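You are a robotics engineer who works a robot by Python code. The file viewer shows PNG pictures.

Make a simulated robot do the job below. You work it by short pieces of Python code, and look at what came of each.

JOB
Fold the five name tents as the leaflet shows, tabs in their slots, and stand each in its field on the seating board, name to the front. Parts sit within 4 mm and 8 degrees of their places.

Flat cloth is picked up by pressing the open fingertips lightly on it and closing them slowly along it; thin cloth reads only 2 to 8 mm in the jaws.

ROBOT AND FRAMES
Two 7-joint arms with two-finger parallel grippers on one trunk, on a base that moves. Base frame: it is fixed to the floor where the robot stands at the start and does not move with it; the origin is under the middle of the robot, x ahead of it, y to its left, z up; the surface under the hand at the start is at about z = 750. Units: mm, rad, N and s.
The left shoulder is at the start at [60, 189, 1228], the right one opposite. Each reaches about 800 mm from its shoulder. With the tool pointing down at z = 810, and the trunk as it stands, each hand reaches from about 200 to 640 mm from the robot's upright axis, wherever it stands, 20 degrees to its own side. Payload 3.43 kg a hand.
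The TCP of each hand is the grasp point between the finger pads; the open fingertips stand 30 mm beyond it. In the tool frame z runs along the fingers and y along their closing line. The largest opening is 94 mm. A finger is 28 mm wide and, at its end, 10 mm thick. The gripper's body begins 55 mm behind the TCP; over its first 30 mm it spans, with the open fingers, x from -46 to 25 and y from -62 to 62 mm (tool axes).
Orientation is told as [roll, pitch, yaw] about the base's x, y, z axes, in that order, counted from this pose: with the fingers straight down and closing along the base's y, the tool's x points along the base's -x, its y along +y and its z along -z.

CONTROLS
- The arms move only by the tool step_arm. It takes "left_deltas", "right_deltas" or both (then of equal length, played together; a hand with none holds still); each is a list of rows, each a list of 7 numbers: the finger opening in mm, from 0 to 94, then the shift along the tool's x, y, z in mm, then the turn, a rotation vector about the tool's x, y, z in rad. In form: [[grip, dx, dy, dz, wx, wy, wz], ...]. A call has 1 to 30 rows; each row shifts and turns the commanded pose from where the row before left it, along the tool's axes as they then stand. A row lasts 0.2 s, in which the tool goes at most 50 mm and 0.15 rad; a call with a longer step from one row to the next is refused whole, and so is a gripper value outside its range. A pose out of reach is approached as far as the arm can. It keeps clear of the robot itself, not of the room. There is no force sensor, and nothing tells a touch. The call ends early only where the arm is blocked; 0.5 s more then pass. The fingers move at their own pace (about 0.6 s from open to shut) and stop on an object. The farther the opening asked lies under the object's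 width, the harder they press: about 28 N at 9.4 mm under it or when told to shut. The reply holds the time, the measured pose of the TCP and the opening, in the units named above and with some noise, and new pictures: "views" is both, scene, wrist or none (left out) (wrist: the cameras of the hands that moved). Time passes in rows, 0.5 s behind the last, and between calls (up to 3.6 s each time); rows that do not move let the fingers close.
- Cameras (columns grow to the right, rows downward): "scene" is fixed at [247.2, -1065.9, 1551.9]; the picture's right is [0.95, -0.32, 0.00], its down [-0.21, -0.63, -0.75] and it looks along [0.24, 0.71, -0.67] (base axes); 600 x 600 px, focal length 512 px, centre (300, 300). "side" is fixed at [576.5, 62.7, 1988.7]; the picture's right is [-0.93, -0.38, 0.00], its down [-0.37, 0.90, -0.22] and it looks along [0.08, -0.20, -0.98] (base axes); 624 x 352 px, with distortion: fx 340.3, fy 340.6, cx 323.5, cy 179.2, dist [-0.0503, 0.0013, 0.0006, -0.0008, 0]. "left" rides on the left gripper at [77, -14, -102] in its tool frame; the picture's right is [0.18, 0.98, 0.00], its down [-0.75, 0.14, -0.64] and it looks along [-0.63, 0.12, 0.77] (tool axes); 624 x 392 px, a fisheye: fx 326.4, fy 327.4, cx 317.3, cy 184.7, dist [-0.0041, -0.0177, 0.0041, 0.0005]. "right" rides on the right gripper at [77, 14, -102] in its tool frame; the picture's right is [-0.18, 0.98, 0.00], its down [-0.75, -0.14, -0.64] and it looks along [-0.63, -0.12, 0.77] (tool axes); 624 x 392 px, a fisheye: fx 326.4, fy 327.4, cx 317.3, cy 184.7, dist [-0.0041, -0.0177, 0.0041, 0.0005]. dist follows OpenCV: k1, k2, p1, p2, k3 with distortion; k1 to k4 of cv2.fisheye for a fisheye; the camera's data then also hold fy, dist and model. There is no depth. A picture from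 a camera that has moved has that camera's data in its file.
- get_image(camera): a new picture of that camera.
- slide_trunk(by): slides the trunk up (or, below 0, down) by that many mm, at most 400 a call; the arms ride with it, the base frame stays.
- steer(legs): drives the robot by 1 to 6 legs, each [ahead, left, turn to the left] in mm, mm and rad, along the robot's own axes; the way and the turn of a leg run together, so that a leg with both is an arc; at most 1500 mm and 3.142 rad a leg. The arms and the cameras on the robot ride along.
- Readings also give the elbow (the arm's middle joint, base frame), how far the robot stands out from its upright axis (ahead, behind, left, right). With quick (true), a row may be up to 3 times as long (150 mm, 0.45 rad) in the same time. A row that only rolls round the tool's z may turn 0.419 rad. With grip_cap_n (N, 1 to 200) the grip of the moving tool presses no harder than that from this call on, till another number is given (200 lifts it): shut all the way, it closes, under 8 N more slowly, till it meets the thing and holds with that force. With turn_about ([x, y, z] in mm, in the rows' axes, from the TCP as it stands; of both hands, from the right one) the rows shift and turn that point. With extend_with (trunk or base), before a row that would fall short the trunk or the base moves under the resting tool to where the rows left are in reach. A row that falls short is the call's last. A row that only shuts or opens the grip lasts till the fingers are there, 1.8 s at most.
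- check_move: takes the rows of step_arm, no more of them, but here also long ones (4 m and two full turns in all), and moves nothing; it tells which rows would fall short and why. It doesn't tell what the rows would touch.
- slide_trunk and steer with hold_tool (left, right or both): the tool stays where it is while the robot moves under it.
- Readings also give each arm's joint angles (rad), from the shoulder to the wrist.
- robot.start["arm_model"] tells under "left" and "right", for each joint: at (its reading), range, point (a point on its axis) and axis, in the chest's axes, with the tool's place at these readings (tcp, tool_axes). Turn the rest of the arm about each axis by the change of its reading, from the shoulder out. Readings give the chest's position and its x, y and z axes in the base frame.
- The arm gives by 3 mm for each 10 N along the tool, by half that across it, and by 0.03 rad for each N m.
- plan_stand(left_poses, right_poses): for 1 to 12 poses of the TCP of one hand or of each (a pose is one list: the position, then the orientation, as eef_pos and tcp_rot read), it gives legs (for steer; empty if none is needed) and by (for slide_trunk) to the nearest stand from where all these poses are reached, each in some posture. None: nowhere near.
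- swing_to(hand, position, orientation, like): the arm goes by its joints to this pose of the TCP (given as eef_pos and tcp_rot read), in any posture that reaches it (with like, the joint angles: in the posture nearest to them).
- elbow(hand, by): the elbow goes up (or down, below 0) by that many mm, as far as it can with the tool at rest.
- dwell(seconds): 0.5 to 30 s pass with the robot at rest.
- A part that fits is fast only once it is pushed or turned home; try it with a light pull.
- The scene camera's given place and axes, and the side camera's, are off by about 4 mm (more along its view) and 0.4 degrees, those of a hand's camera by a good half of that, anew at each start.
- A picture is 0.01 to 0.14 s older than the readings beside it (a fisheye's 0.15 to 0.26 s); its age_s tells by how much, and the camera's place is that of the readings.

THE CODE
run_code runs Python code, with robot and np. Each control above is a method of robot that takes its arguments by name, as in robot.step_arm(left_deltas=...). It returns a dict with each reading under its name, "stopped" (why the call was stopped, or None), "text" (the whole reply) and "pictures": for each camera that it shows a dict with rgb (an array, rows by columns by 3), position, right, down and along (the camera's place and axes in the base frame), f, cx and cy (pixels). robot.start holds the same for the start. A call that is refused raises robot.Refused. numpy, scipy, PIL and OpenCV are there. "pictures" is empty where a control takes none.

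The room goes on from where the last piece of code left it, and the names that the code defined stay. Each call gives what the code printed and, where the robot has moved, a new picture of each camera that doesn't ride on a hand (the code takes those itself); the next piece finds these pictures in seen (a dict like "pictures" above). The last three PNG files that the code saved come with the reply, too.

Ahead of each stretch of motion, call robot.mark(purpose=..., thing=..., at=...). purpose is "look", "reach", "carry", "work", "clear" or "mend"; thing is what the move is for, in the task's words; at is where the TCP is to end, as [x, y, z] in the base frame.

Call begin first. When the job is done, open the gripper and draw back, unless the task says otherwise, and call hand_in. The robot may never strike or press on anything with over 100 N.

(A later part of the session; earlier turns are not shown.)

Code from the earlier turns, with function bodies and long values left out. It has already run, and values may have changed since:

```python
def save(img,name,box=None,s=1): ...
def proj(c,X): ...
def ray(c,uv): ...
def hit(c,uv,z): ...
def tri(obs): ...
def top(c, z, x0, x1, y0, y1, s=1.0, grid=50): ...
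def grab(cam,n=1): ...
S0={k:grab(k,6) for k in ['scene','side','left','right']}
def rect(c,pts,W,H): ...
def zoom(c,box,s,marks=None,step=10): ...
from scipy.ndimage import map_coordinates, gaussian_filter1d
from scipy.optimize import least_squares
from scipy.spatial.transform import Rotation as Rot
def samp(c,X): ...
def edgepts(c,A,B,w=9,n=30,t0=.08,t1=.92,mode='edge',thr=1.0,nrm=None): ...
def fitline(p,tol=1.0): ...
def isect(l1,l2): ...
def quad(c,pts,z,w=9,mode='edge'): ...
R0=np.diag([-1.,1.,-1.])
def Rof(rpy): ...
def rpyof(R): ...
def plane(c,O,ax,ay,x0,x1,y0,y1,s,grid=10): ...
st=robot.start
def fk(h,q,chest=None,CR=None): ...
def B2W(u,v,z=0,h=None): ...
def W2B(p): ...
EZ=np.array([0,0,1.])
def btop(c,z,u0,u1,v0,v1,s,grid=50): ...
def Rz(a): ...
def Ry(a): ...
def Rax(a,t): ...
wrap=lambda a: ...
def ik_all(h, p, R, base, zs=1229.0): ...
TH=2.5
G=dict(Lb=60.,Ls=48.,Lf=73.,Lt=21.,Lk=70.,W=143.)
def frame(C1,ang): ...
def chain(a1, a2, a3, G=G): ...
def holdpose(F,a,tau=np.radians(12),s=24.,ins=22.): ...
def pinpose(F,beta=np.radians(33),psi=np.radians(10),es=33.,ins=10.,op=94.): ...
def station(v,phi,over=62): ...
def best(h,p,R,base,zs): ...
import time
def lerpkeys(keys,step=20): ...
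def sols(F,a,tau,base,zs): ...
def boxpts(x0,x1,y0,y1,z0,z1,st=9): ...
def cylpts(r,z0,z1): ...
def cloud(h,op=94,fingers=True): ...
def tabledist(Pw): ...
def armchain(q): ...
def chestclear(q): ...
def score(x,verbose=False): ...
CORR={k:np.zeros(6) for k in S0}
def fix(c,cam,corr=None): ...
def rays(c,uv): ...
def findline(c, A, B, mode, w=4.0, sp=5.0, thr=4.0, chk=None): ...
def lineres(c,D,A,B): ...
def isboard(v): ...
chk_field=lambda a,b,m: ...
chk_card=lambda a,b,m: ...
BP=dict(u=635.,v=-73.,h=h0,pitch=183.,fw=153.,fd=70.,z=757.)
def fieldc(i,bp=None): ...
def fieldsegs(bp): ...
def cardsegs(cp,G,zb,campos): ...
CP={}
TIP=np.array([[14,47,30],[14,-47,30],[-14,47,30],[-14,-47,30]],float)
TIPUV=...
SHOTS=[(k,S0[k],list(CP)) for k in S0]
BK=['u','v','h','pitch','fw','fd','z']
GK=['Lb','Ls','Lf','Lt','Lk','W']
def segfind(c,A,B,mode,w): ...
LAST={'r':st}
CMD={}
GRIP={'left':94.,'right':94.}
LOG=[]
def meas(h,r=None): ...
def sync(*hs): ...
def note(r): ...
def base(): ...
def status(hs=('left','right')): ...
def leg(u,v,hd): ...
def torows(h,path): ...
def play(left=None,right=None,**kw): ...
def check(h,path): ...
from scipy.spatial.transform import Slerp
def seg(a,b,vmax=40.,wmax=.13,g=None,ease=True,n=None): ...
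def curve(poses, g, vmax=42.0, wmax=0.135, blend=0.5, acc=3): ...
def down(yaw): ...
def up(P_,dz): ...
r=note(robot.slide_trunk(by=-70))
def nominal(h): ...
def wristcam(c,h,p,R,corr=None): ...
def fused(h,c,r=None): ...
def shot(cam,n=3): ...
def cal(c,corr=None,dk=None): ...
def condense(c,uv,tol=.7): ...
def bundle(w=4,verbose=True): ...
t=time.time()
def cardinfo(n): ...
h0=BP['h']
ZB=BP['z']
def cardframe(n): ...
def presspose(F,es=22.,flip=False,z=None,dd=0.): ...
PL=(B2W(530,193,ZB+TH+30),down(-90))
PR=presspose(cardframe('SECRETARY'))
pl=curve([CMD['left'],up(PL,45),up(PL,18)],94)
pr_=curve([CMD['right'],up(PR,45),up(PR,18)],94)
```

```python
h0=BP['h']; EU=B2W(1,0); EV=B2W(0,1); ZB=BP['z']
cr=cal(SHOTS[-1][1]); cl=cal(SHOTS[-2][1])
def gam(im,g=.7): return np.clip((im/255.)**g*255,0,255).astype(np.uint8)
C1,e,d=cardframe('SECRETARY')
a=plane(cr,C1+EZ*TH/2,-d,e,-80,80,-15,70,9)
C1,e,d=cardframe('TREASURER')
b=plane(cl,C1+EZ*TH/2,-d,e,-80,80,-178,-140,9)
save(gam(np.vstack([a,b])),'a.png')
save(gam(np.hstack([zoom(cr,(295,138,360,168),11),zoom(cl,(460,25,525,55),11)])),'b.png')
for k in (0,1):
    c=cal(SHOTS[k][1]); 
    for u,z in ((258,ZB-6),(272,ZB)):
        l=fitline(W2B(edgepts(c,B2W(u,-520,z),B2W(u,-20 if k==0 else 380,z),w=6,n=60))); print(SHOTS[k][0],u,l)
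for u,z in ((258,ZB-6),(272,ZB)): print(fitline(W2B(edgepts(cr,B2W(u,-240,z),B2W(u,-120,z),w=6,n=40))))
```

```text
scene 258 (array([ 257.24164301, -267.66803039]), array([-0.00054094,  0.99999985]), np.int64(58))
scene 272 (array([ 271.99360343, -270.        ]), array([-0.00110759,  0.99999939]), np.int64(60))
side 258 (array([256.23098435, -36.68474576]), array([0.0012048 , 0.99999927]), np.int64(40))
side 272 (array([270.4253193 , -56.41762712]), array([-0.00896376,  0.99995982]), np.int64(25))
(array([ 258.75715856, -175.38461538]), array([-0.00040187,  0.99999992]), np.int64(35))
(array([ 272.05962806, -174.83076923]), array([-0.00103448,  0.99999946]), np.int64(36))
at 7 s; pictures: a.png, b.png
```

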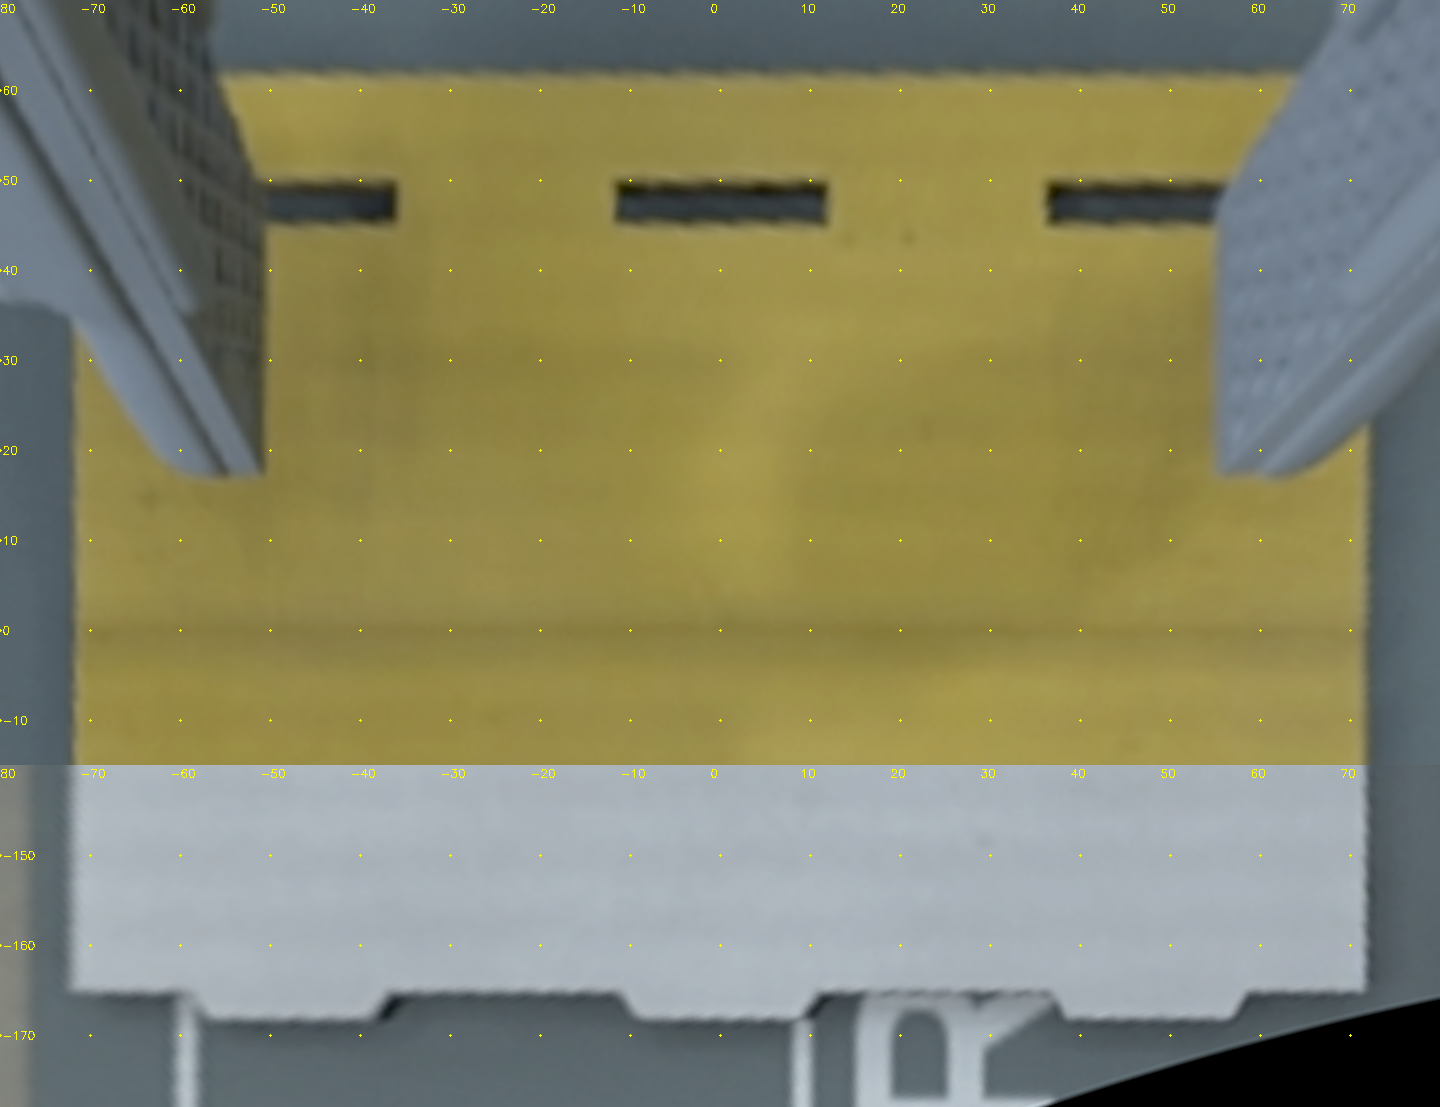

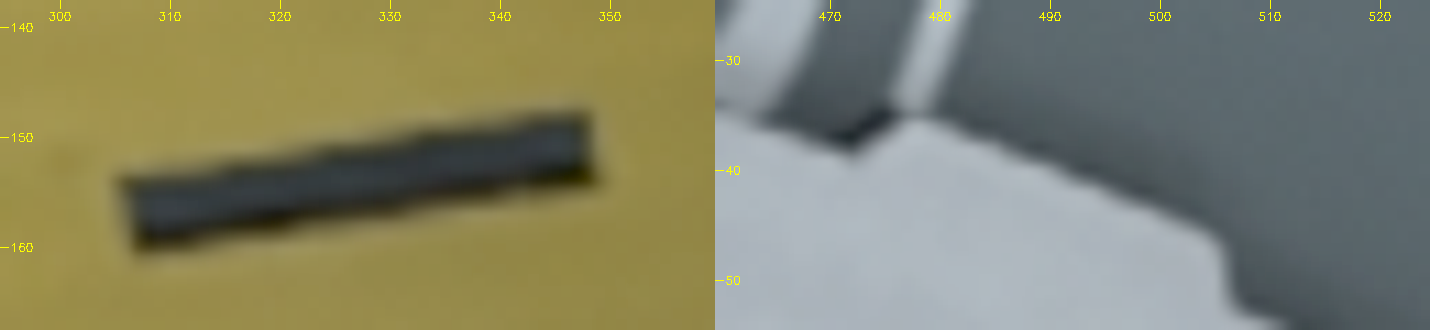

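```python
for h,c in (('left',cl),('right',cr)):
    print(h,np.round(W2B(c['tp'][0]-CMD[h][0]),1)); CMD[h]=(CMD[h][0]+.75*(c['tp'][0]-CMD[h][0]),CMD[h][1])
PL=(B2W(528,193,ZB+TH+30),CMD['left'][1]); PR=presspose(cardframe('SECRETARY'))
def touch(h,P_,press=3.5,g=94):
    return seg(CMD[h],up(P_,3),vmax=8,g=g,ease=False)+seg(up(P_,3),up(P_,-press),vmax=2.5,g=g,ease=False)
play(touch('left',PL),touch('right',PR)); status()
for h in ('left','right'):
    c=shot(h); print(h,np.round(W2B(c['tool'][0]-CMD[h][0]),1)); save(c['rgb'],h+'.png',None,1.5); globals()['c_'+h]=c
def fitcard(cs,cp,ws=(8,4,3),parts=None,freez=False):
    cp=np.array(cp,float); dz=0.
    for w in ws:
        obs=[]
        for cf in cs:
            for k,(A,B,mode) in enumerate(cardsegs(cp,G,ZB+dz,cf['position'])):
                if parts is not None and k not in parts: continue
                o=condense(cf,segfind(cf,A,B,mode,w))
                if o: obs.append((cf,k,o[0],o[1]/{'edge':.45,'dark':.7,'slot':.4}[mode]))
        c0=cp.copy()
        def res(x): return np.concatenate([lineres(cf,D,*cardsegs(x[:3],G,ZB+(x[3] if freez else 0),cf['position'])[k][:2])*wt for cf,k,D,wt in obs]+[(x[:3]-c0)/[30,30,.3],x[3:]/5])
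        s=least_squares(res,np.r_[cp,dz],loss='soft_l1',x_scale=[1,1,.01,1]); cp=s.x[:3]; dz=s.x[3]
    return cp,len(obs),round(float(np.sqrt(np.mean(s.fun**2))),2),round(float(dz),2)
print(fitcard([cal(c_right)],CP['SECRETARY'],freez=True),CP['SECRETARY'])
print(fitcard([cal(c_left)],CP['TREASURER'],freez=True),CP['TREASURER'])
```

```text
left [-0.2  0.1  0.9]
right [-0.5  1.7 -0.6]
left uvz [525.8 193.  792.8] dev [-2.2  0.   4.3] rot dev [-2.  0.  1.] w 94.0 q [ 0.15  0.95  0.42  1.47  0.01  0.31 -1.67]
right uvz [ 378.8 -175.5  792.6] dev [-1.9 -2.1  4.1] rot dev [-1.  0. -1.] w 93.8 q [-0.23  0.56  0.93  1.64 -0.06  0.02 -1.33]
t 8.6 base [ 53. -28.] -3.5 chest z 1155.3
left [-1.7  0.   4. ]
right [-2.  -1.1  4.3]
(array([ 318.23345604, -283.81835907,    1.29761851]), 7, 2.16, -0.85) [ 318.742024   -285.1917307     1.30231482]
(array([610.48998201, -67.28440251,  -1.82861533]), 6, 0.25, -1.07) [610.93490056 -68.0441359   -1.82583045]
at 9 s; pictures: scene, side, left.png, right.png
```

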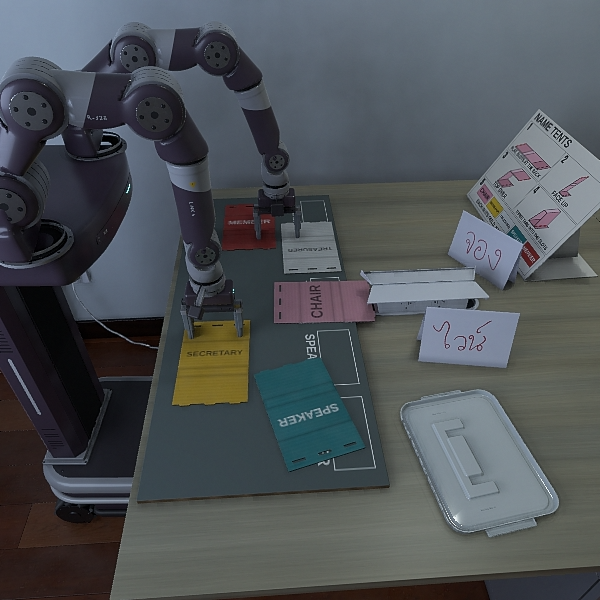

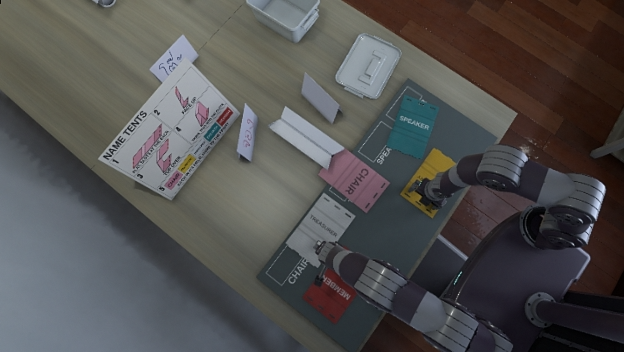

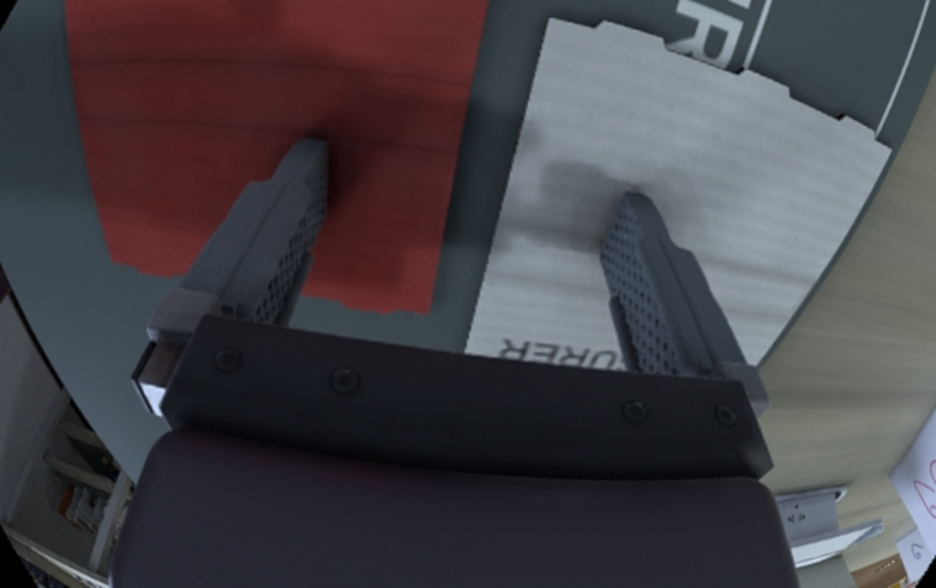

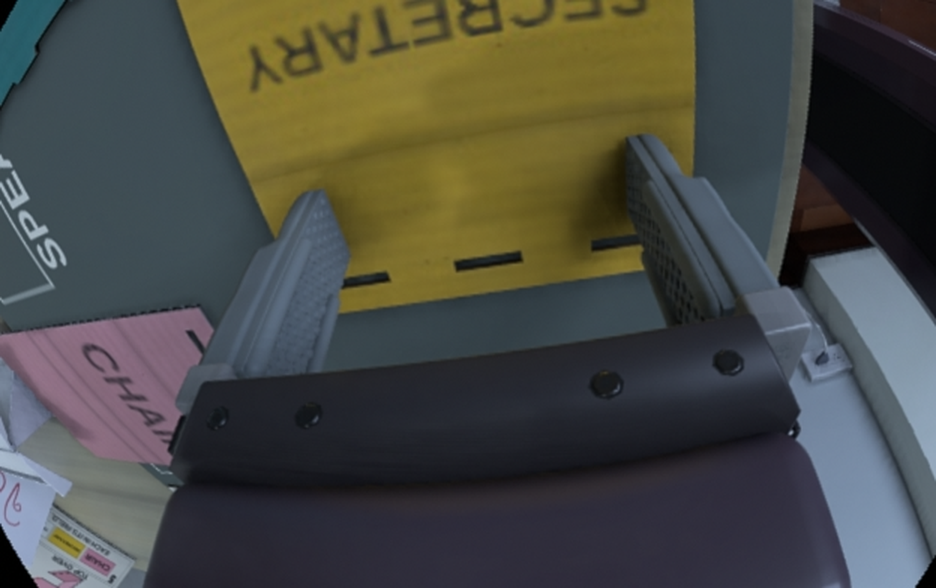

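```python
ZB=760.; TH=2.6; G['th']=TH; UE=258.
def station(v,phi=45,over=56):
    ang=h0-np.radians(phi); F=frame([0,0,ZB+TH/2],ang); p,R=holdpose(F,(0,0,0)); b=W2B(p)
    return frame(B2W(UE-over-b[0],v,ZB+TH/2),ang)
def bframe(u,v,deg): return frame(B2W(u,v,ZB+TH/2),h0+np.radians(deg))
FS=station(-185); print(W2B(FS[0]))
z=CMD['right'][0][2]+.5
way=[CMD['right']]+[presspose(f,z=z) for f in (bframe(395,-190,45),bframe(402,-186,0),bframe(372,-185,-35),FS)]
pr_=curve(way,94,vmax=20,wmax=.2)
pl=curve([CMD['left'],(CMD['left'][0]-92*EU+.5*EZ,CMD['left'][1])],94,vmax=20)
print(len(pr_),len(pl),check('right',pr_))
```

```text
[ 338.8008833 -185.         761.3      ]
15 7 every row is in reach
at 9 s; pictures: scene, side
```

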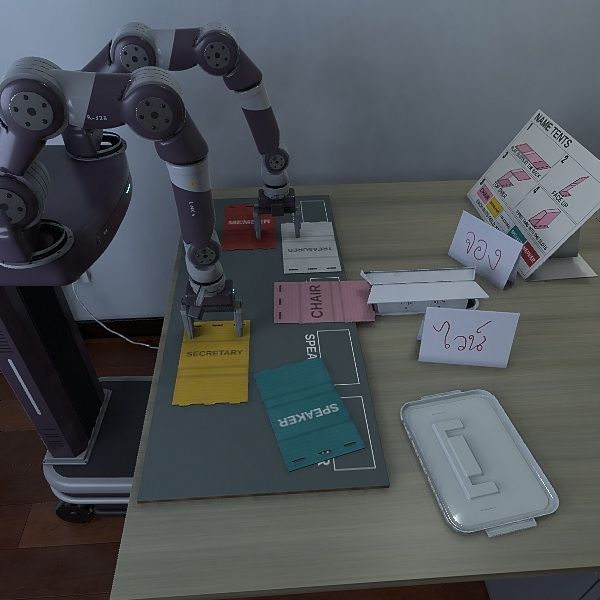

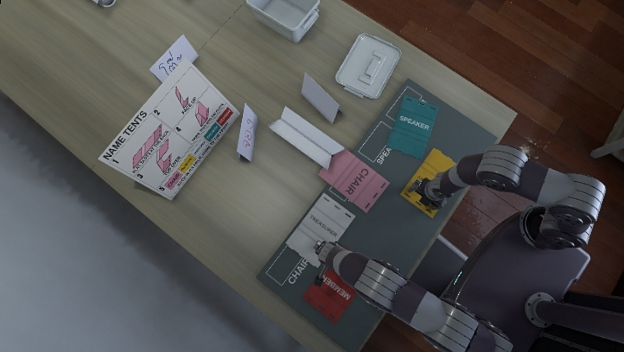

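```python
pr_=curve(way,94,vmax=20,wmax=.14)
robot.mark(purpose='work',thing='slide SECRETARY to the front edge, and TREASURER and MEMBER off the fields',at=pr_[-1][0].tolist())
play(pl,pr_); status()
for h in ('left','right'):
    c=shot(h); print(h,np.round(W2B(c['tool'][0]-CMD[h][0]),1)); save(c['rgb'],h+'.png',None,1.5); globals()['c_'+h]=c
```

```text
STOPPED stopped in row 16 (right hand): the arm was blocked; the commanded pose is now the measured one
time: 12.2
left_eef_pos: [472.2, 78.0, 792.3]
left_tcp_rot: [-0.013, -0.003, -1.828]
left_width: 94.1
left_joint angles: [0.183, 0.761, 0.604, 1.738, 0.04, 0.052, -1.735]
left_elbow: [427.2, 84.4, 1268.7]
right_eef_pos: [354.2, -288.3, 793.0]
right_tcp_rot: [-0.007, -0.006, -0.432]
right_width: 93.9
right_joint angles: [-0.161, 0.642, 0.808, 1.607, -0.108, 0.077, 0.387]
right_elbow: [295.0, -277.8, 1266.9]
left joints allow a turn about the tool's z of: [4.189, -6.283]
right joints allow a turn about the tool's z of: [2.618, -6.109]
trunk travel left (down, up): [-726.0, 264.0]
robot x, y, heading: [44.0, -40.9, -0.317]
stands out: [435.0, 240.0, 350.0, 264.0]
chest position: [44.7, -40.5, 1152.9]
chest axes: [[0.9506, -0.3104, -0.0019], [0.3104, 0.9506, -0.0004], [0.002, -0.0003, 1.0]]
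stopped in row 16 (right hand): the arm was blocked; the commanded pose is now the measured one
left uvz [437.2 194.7 792.3] dev [1.2 1.7 3.3] rot dev [-3. 13. -1.] w 94.1 q [ 0.18  0.76  0.6   1.74  0.04  0.05 -1.74]
right uvz [ 415.5 -189.5  793. ] dev [61.2 11.   4. ] rot dev [ -9.  -2. 609.] w 93.9 q [-0.16  0.64  0.81  1.61 -0.11  0.08  0.39]
t 12.2 base [ 53. -28.] -3.5 chest z 1152.9
left [1.6 1.4 3.3]
right [61.3 10.4  3.9]
at 12 s; pictures: scene, side, left.png, right.png
```

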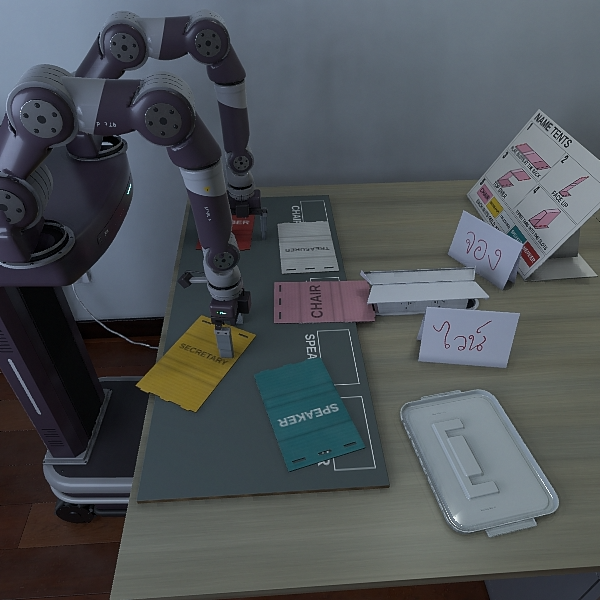

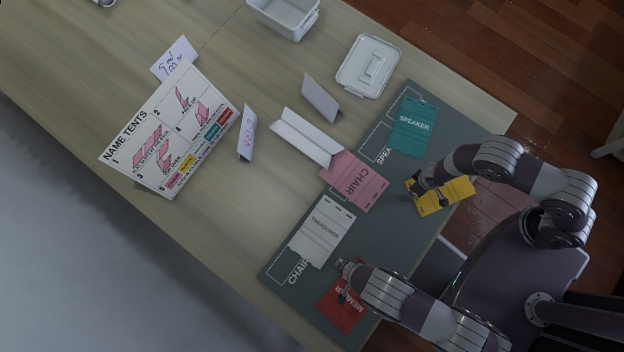

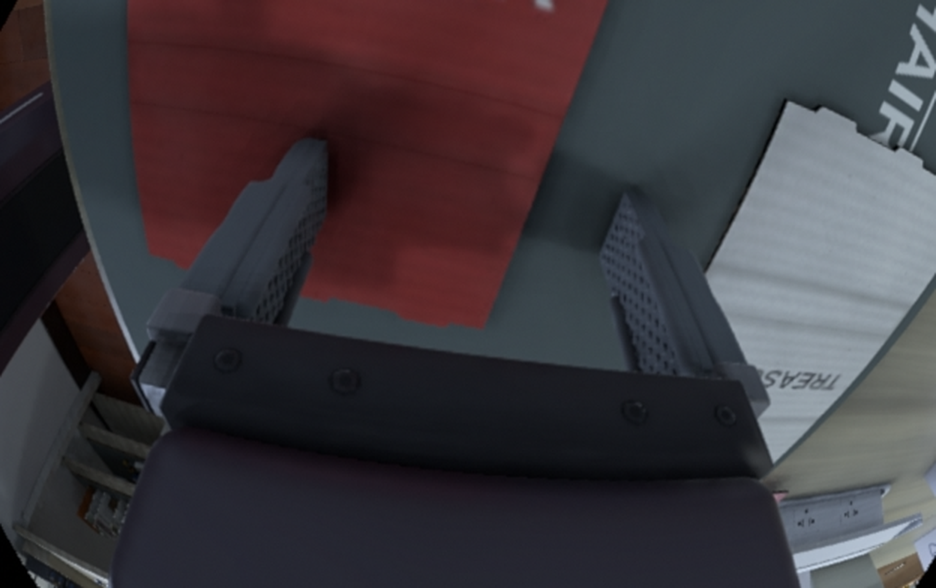

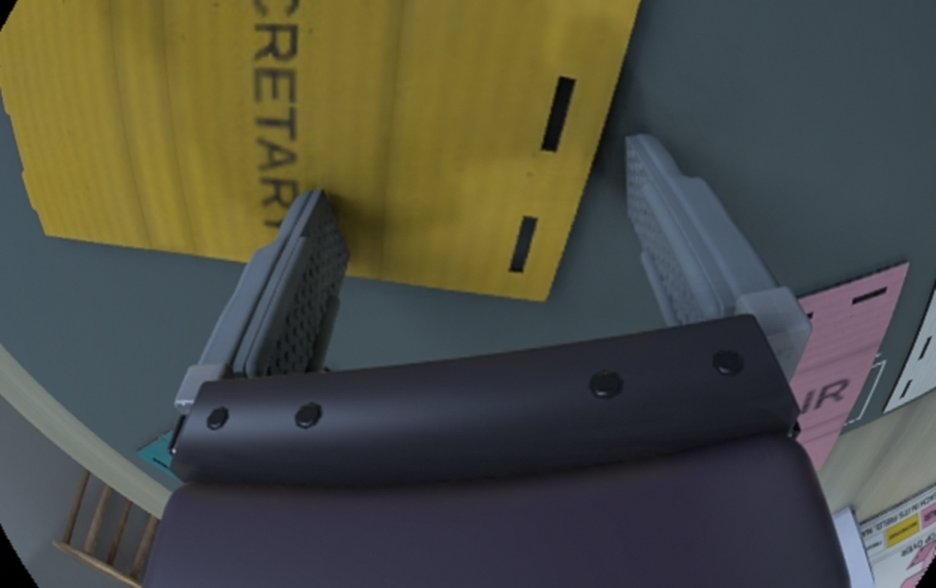

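```python
CMD['right']=c_right['tool']
sc=shot('scene',4); sd=shot('side',4)
save(np.vstack([btop(cal(k),ZB+TH,200,780,-620,480,1.3) for k in [sc,sd]]),'a.png')
save(np.hstack([btop(cal(c_left),ZB+TH,270,690,20,380,2),btop(cal(c_right),ZB+TH,200,620,-400,-40,2)]),'b.png')
```

```text
at 12 s; pictures: a.png, b.png
```

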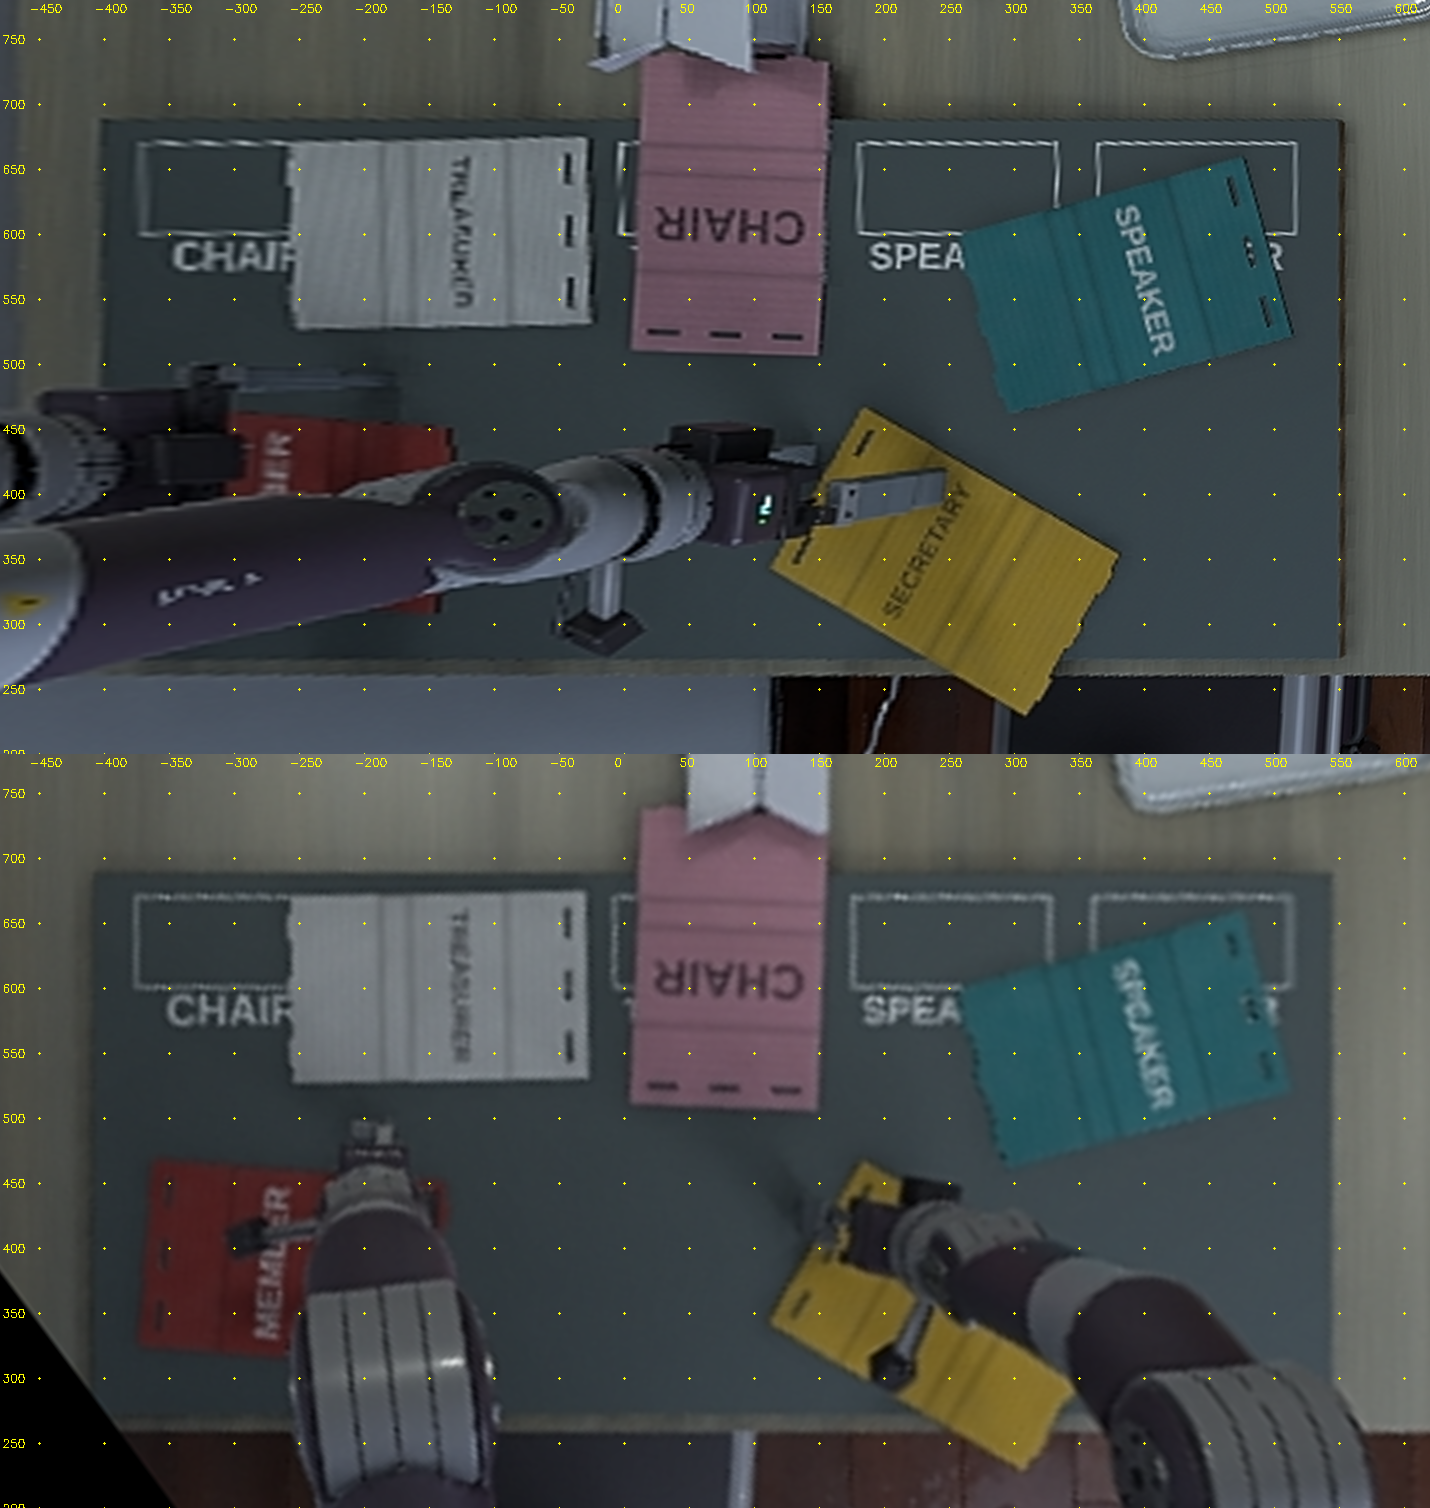

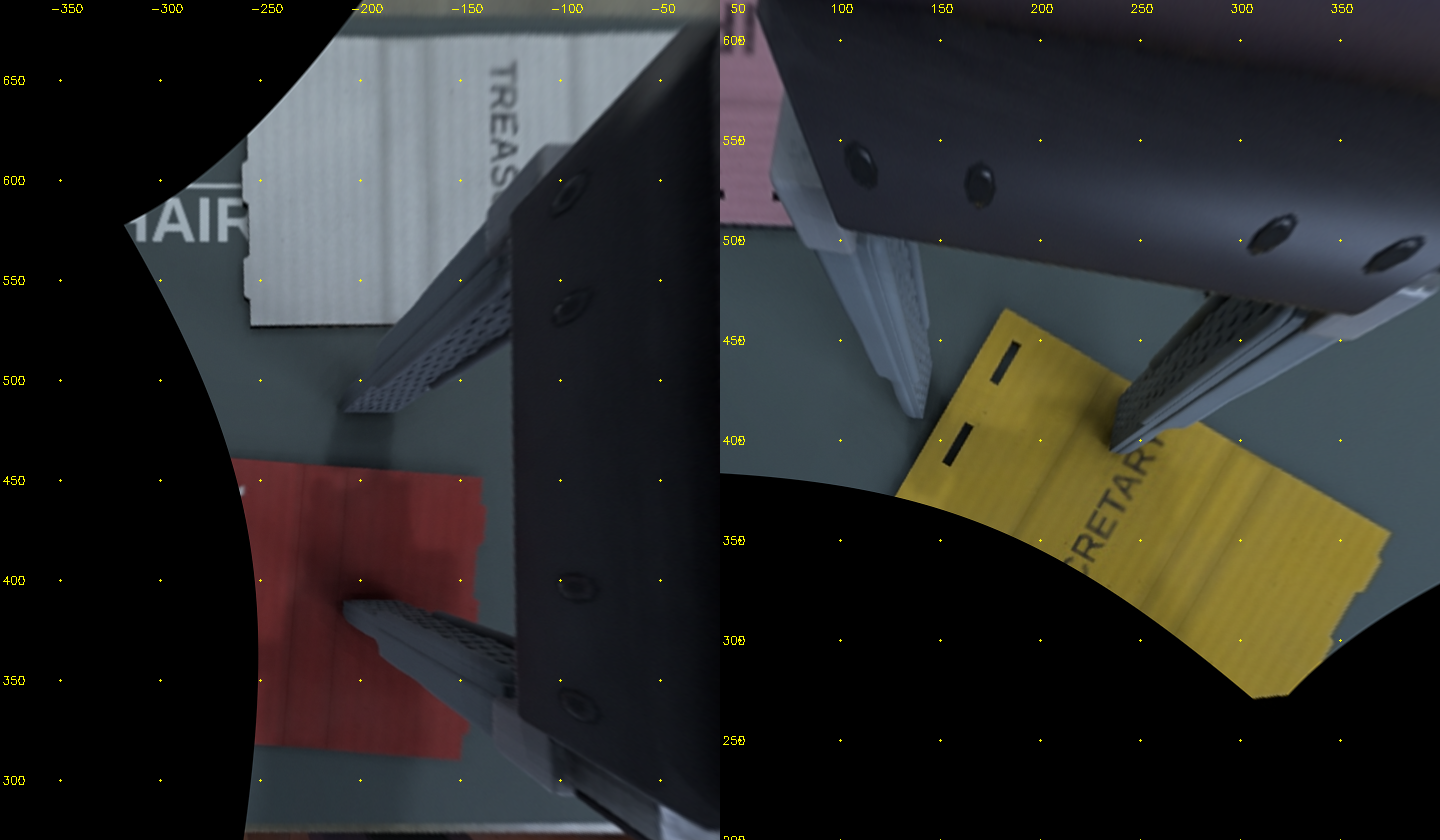

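```python
def cpb(u,v,deg): return np.r_[B2W(u,v)[:2],h0+np.radians(deg)]
for n,g0,cs in (('SECRETARY',cpb(376,-203,60),[c_right,sc,sd]),('TREASURER',cpb(602,92,-89),[c_left,sc,sd]),('MEMBER',cpb(392,309,85.5),[c_left,sd])):
    out=fitcard([cal(c) for c in cs],g0,ws=(6,4,3)); CP[n]=out[0]; print(n,cardinfo(n),out[1:])
def hookpose(F,tilt=28.,side=1,flip=False,depth=2.6,es=47.4):
    # side=1: wrist leans to +e. lowest fingertip corner goes into the outer slots
    C1,e,d=F; t=np.radians(tilt); z=-side*e*np.sin(t)-EZ*np.cos(t); xu=-side*e*np.cos(t)+EZ*np.sin(t)
    cp=C1+es*e; cp[2]=ZB+TH-depth; x=-xu if flip else xu
    return cp+14*xu-30*z,np.array([x,np.cross(z,x),z]).T
def pushpose(u,v,yaw=0,tilt=15.,gap=.3):
    # camera-side lower corner at (u,v); the tool points away from the camera side
    R=Rax(Rz(np.radians(yaw))@EV,-np.radians(tilt))@down(yaw); return B2W(u,v,ZB+gap)-14*R[:,0]-30*R[:,2],R
F=cardframe('SECRETARY'); HK=hookpose(F)
pr_=curve([CMD['right'],up(CMD['right'],25),up(HK,30),up(HK,12)],(94,76),vmax=30)
pr_=[(p,R,76.) for p,R,g in pr_]
PL=pushpose(682,143)
pl=curve([CMD['left'],up(CMD['left'],28),up(PL,32),up(PL,12)],94)
print(len(pr_),check('right',pr_),len(pl),check('left',pl))
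b=base()
for f in (F,bframe(400,-190,20),bframe(385,-185,-15),FS): print(np.round(best('right',*hookpose(f),b,1153),2))
```

```text
SECRETARY (array([ 373.3, -199.6]), np.float64(59.8)) (24, 1.45, 0.0)
TREASURER (array([601.3,  90.7]), np.float64(-89.5)) (26, 0.96, 0.0)
MEMBER (array([392.2, 307.8]), np.float64(85.8)) (12, 1.4, 0.0)
13 every row is in reach 15 every row is in reach
[-0.46  1.09  0.21  1.7  -0.52  0.61 -0.15  0.35]
[-0.24  1.18  0.2   1.38 -0.1   0.87 -0.08  0.09]
[-0.06  1.15  0.19  1.48  0.17  0.8   0.11  0.16]
[0.13 1.09 0.17 1.85 0.56 0.52 0.04 0.44]
at 12 s; pictures: scene, side
```

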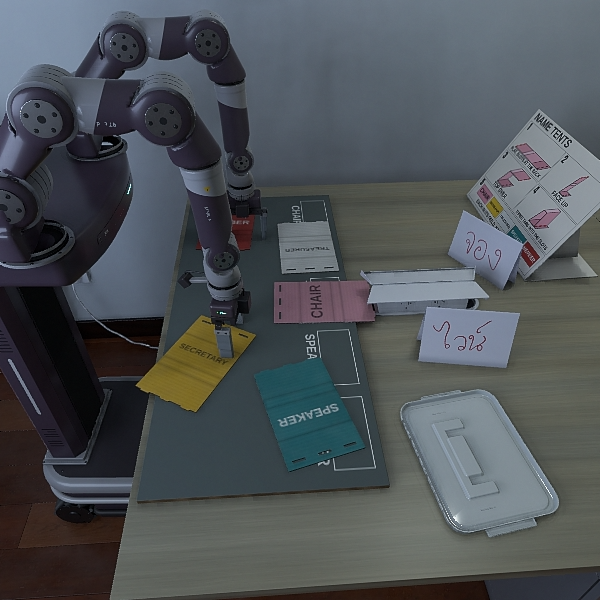

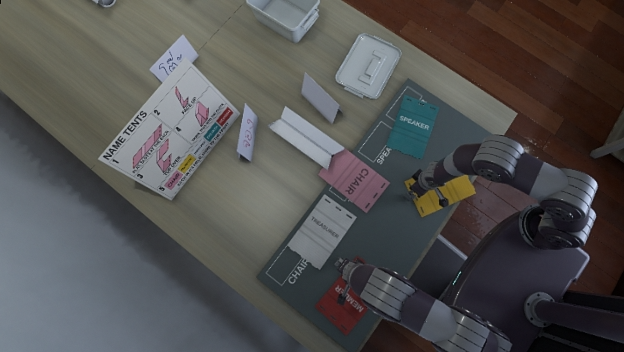

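```python
HK=hookpose(F,24)
pr_=curve([CMD['right'],up(CMD['right'],22),up(HK,26),up(HK,12)],94,vmax=30,blend=.3)
pr_=[(p,R,94. if i<3 else 76.) for i,(p,R,g) in enumerate(pr_)]
robot.mark(purpose='mend',thing='SECRETARY card by its slots, TREASURER card by its rear edge',at=HK[0].tolist())
play(pl,pr_); status()
def look(h,n=3,s=1.5):
    c=shot(h,n); print(h,'tool-cmd',np.round(W2B(c['tool'][0]-CMD[h][0]),1),np.round(W2B(Rot.from_matrix(c['tool'][1]@CMD[h][1].T).as_rotvec())*1000)); 
    if s: save(gam(c['rgb'],.8),h+'.png',None,s)
    return c
c_left=look('left'); c_right=look('right')
print(fitcard([cal(c_right)],CP['SECRETARY'],freez=True),CP['SECRETARY'])
print(fitcard([cal(c_left)],CP['TREASURER'],freez=True),CP['TREASURER'])
```

```text
left uvz [687.6 141.9 805.9] dev [-0.1 -1.1  1. ] rot dev [-3. 11.  2.] w 94.1 q [ 0.04  1.27  0.13  1.05 -0.01  0.43  0.04]
right uvz [ 396.3 -158.5  805.4] dev [-0.6  0.6  0.3] rot dev [ 4.  2. -5.] w 75.8 q [-0.44  0.8   0.63  1.52 -0.47  0.58 -0.22]
t 15.6 base [ 53. -28.] -3.5 chest z 1153.4
left tool-cmd [ 0.6 -1.4  0.4] [-4. 10.  2.]
right tool-cmd [-1.3  0.3  0.5] [ 5. -1. -5.]
(array([ 309.72043244, -288.66992861,    0.78916758]), 5, 1.35, -1.2) [ 310.78822127 -287.37636243    0.78894272]
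(array([606.34441717, -66.49823166,  -1.8108396 ]), 7, 1.41, -0.45) [604.70627393 -64.06898284  -1.8178601 ]
at 16 s; pictures: scene, side, left.png, right.png
```

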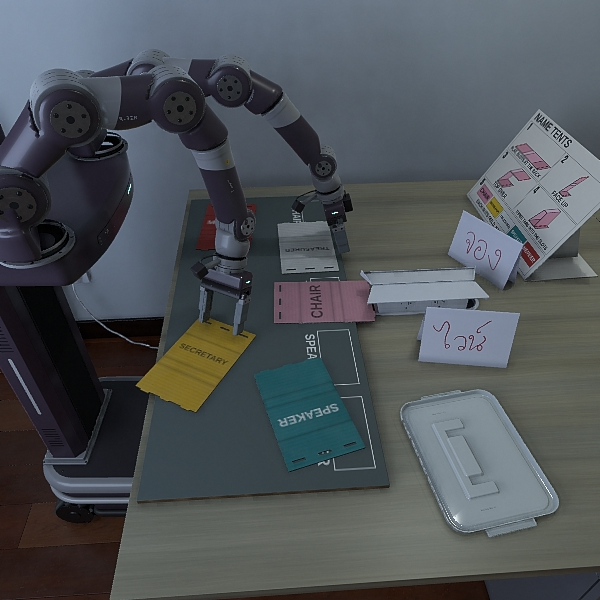

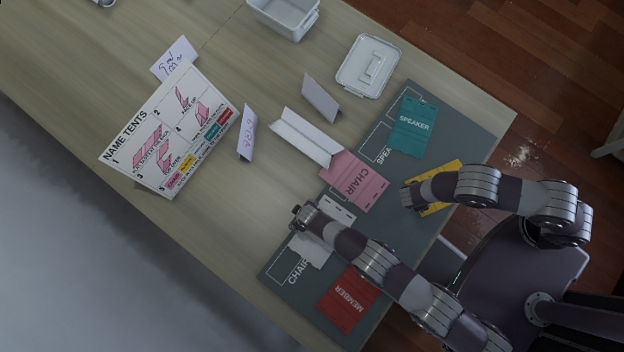

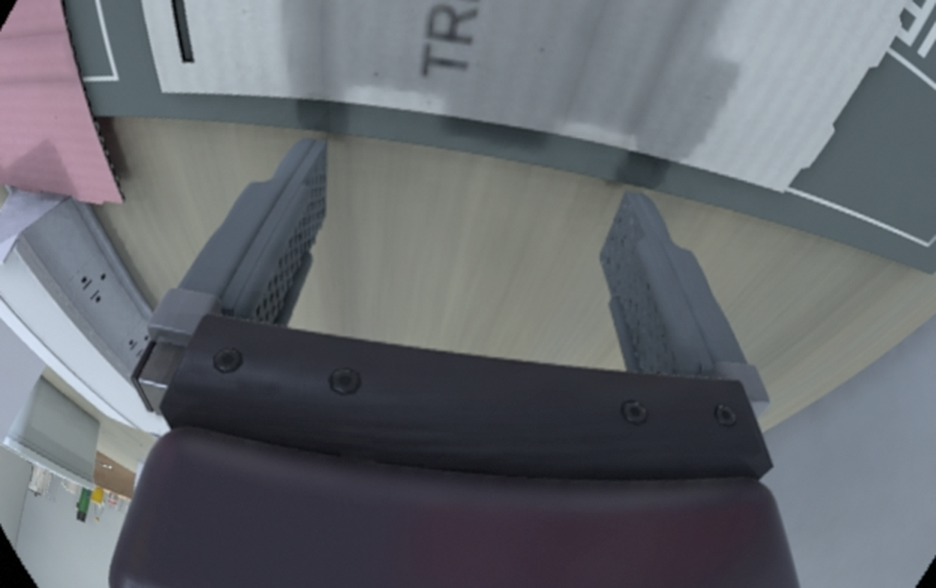

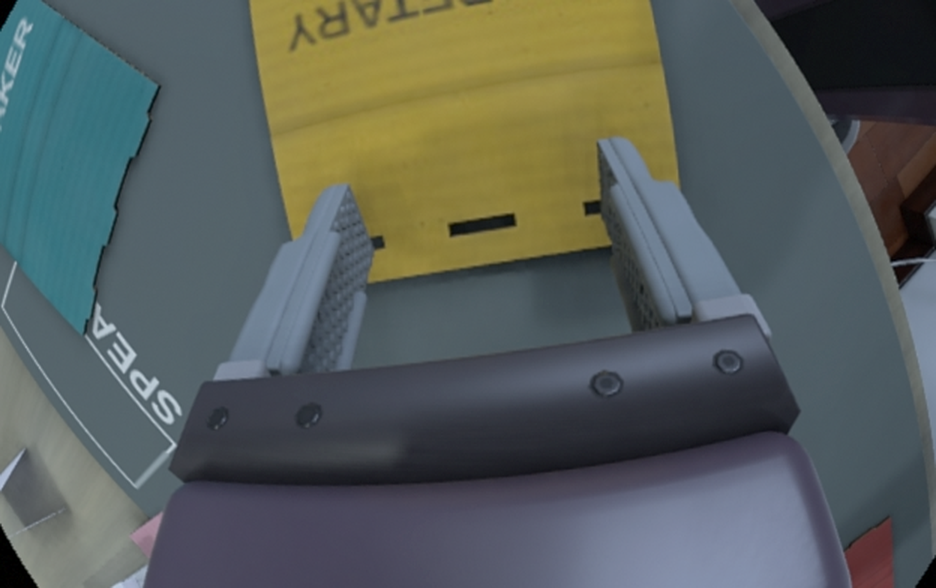

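```python
for n in ('SECRETARY','TREASURER','MEMBER'): CP[n+'1']=CP[n].copy()
for n,g0 in (('SECRETARY',cpb(380.3,-195,89.2)),('TREASURER',cpb(608.5,88.8,-90)),('MEMBER',cpb(448.5,304.5,89.8))):
    CP[n+'0']=fitcard([cal(s[1]) for s in SHOTS[:6]],g0)[0]
SHOTS[:]=[(a,b,[n+'0' if n in ('SECRETARY','TREASURER','MEMBER') else n for n in ns]) for a,b,ns in SHOTS]
N1=['SECRETARY1','TREASURER1','MEMBER1','CHAIR','SPEAKER']
SHOTS+=[('left',c_left,N1),('right',c_right,N1),('scene',sc,N1),('side',sd,N1)]
t=time.time(); bundle(3); print(time.time()-t)
for n in ('SECRETARY','TREASURER','MEMBER'): CP[n]=CP[n+'1'].copy(); print(n,cardinfo(n))
cr=cal(c_right); C1,e,d=cardframe('SECRETARY'); C1[2]=BP['z']+TH
save(gam(plane(cr,C1,-d,e,-80,80,-15,70,8)),'a.png')
```

```text
n 1014 cost 230.8 {'u': 635.6, 'v': -70.1, 'h': -0.2568, 'pitch': 184.6, 'fw': 152.7, 'fd': 69.8, 'z': 759.3} sd z 0.55 {'Lb': 61.5, 'Ls': 47.4, 'Lf': 74.8, 'Lt': 22.0, 'Lk': 68.1, 'W': 143.5, 'th': 2.6}
scene [ 3.9  1.2 -6.6] [ 0.28 -0.13  0.04]
side [0.1 2.2 2.4] [ 0.08 -0.13  0.01]
left [ 2.1 -0.6 -2.7] [ 0.06 -0.37 -0.08]
right [ 0.3 -0.7  0.3] [-0.22 -0.15  0.26]
[[-0.7, -0.3, 0.1], [0.1, 0.4, 0.7], [-0.7, -0.3, 0.1], [0.0, 0.9, -0.2], [1.2, -0.1, -0.4], [0.3, -0.6, -0.6], [-0.9, 0.5, -0.1], [0.6, -0.4, 0.4]]
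16.692190885543823
SECRETARY (array([ 373.5, -201.2]), np.float64(59.8))
TREASURER (array([601.8,  89.9]), np.float64(-89.4))
MEMBER (array([391.9, 306.8]), np.float64(85.5))
at 16 s; pictures: a.png
```

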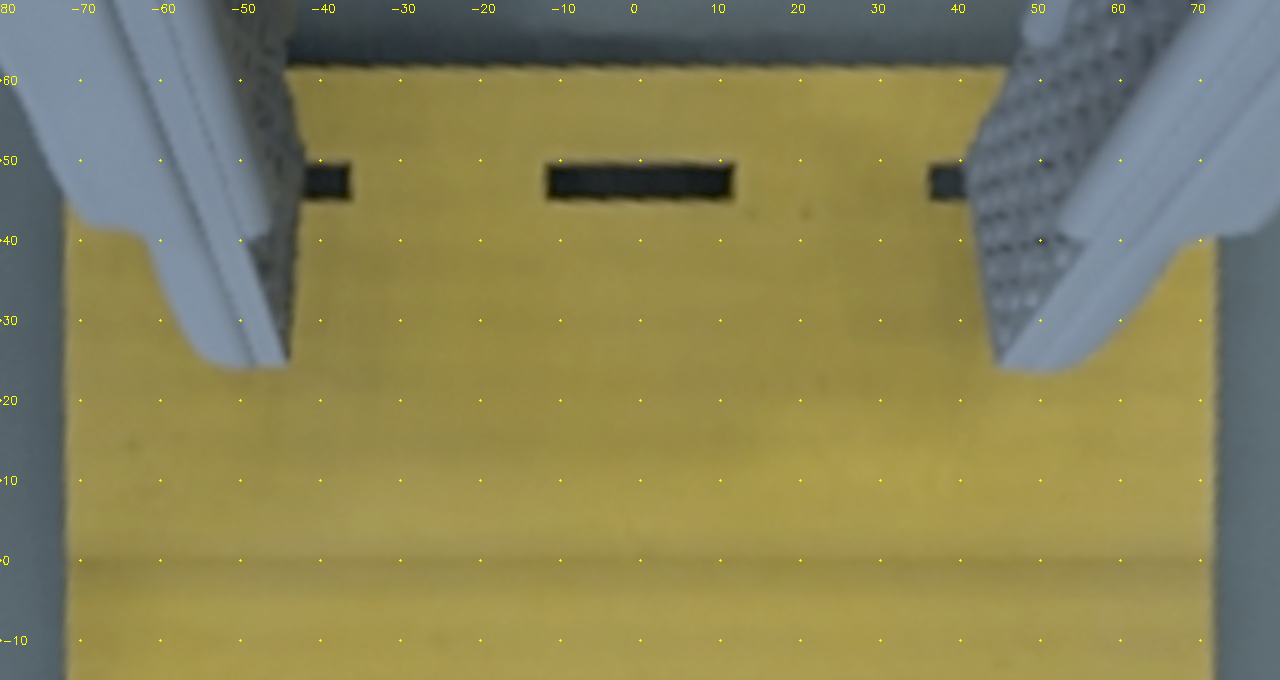

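```python
ZV=BP['z']
def fitcard(cs,cp,ws=(8,4,3),parts=None,freez=False):
    cp=np.array(cp,float); dz=0.
    for w in ws:
        obs=[]
        for cf in cs:
            for k,(A,B,mode) in enumerate(cardsegs(cp,G,ZV+dz,cf['position'])):
                if parts is not None and k not in parts: continue
                o=condense(cf,segfind(cf,A,B,mode,w))
                if o: obs.append((cf,k,o[0],o[1]/{'edge':.45,'dark':.7,'slot':.4}[mode]))
        c0=cp.copy()
        def res(x): return np.concatenate([lineres(cf,D,*cardsegs(x[:3],G,ZV+(x[3] if freez else 0),cf['position'])[k][:2])*wt for cf,k,D,wt in obs]+[(x[:3]-c0)/[30,30,.3],x[3:]/2])
        s=least_squares(res,np.r_[cp,dz],loss='cauchy',f_scale=2,x_scale=[1,1,.01,1]); cp=s.x[:3]; dz=s.x[3]
    return cp,len(obs),round(float(np.sqrt(np.mean(s.fun**2))),2),round(float(dz),2)
def cpinfo(cp): return np.round(W2B([cp[0],cp[1],0])[:2],1).tolist(),round(float(np.degrees(wrap(cp[2]-h0))),1)
CMD['left']=cal(c_left)['tp']; CMD['right']=cal(c_right)['tp']
F=cardframe('SECRETARY'); HK=hookpose(F,24,depth=3.0,es=47.8)
PL=pushpose(681,143,gap=.2)
play(seg(CMD['left'],PL,vmax=5,g=94),seg(CMD['right'],HK,vmax=5,g=76)); status()
c_right=look('right'); c0=c_right
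robot.mark(purpose='work',thing='push TREASURER off the fields, turn SECRETARY by its slots',at=hookpose(bframe(390,-195,30),24)[0].tolist())
pl=curve([CMD['left'],pushpose(597,143,gap=.2)],94,vmax=16)
pr_=curve([CMD['right'],hookpose(bframe(390,-195,30),24,depth=3.0,es=47.8)],76,vmax=14,wmax=.09)
play(pl,pr_); status()
c_left=look('left'); c_right=look('right')
save(gam(np.vstack([zoom(c0,(180,90,460,200),5),zoom(c_right,(180,90,460,200),5)]),.8),'right.png')
```

```text
left uvz [687.3 145.3 794.8] dev [0.5 2.3 2. ] rot dev [-3.  2. -1.] w 94.1 q [ 0.04  1.31  0.13  1.02 -0.    0.42  0.03]
right uvz [ 397.2 -161.1  794.3] dev [-0.1 -0.8  1.6] rot dev [3. 2. 1.] w 75.4 q [-0.43  0.84  0.63  1.49 -0.48  0.57 -0.22]
t 16.8 base [ 53. -28.] -3.5 chest z 1154.3
right tool-cmd [-0.1 -0.5  1.6] [2. 2. 1.]
left uvz [604.4 145.6 792.7] dev [ 1.7  2.6 -0.1] rot dev [-3.  2. -2.] w 94.1 q [ 0.04  1.03  0.34  1.41 -0.03  0.1   0.05]
right uvz [ 430.4 -170.4  794.8] dev [-0.5  1.   2.1] rot dev [-8.  4.  4.] w 76.0 q [-0.29  0.96  0.52  1.33 -0.18  0.75 -0.14]
t 18.9 base [ 53. -28.] -3.5 chest z 1154.1
left tool-cmd [1.9 3.  0.4] [-3.  2. -2.]
right tool-cmd [-0.3  1.4  1.7] [-7.  2.  3.]
at 19 s; pictures: scene, side, left.png, right.png
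```

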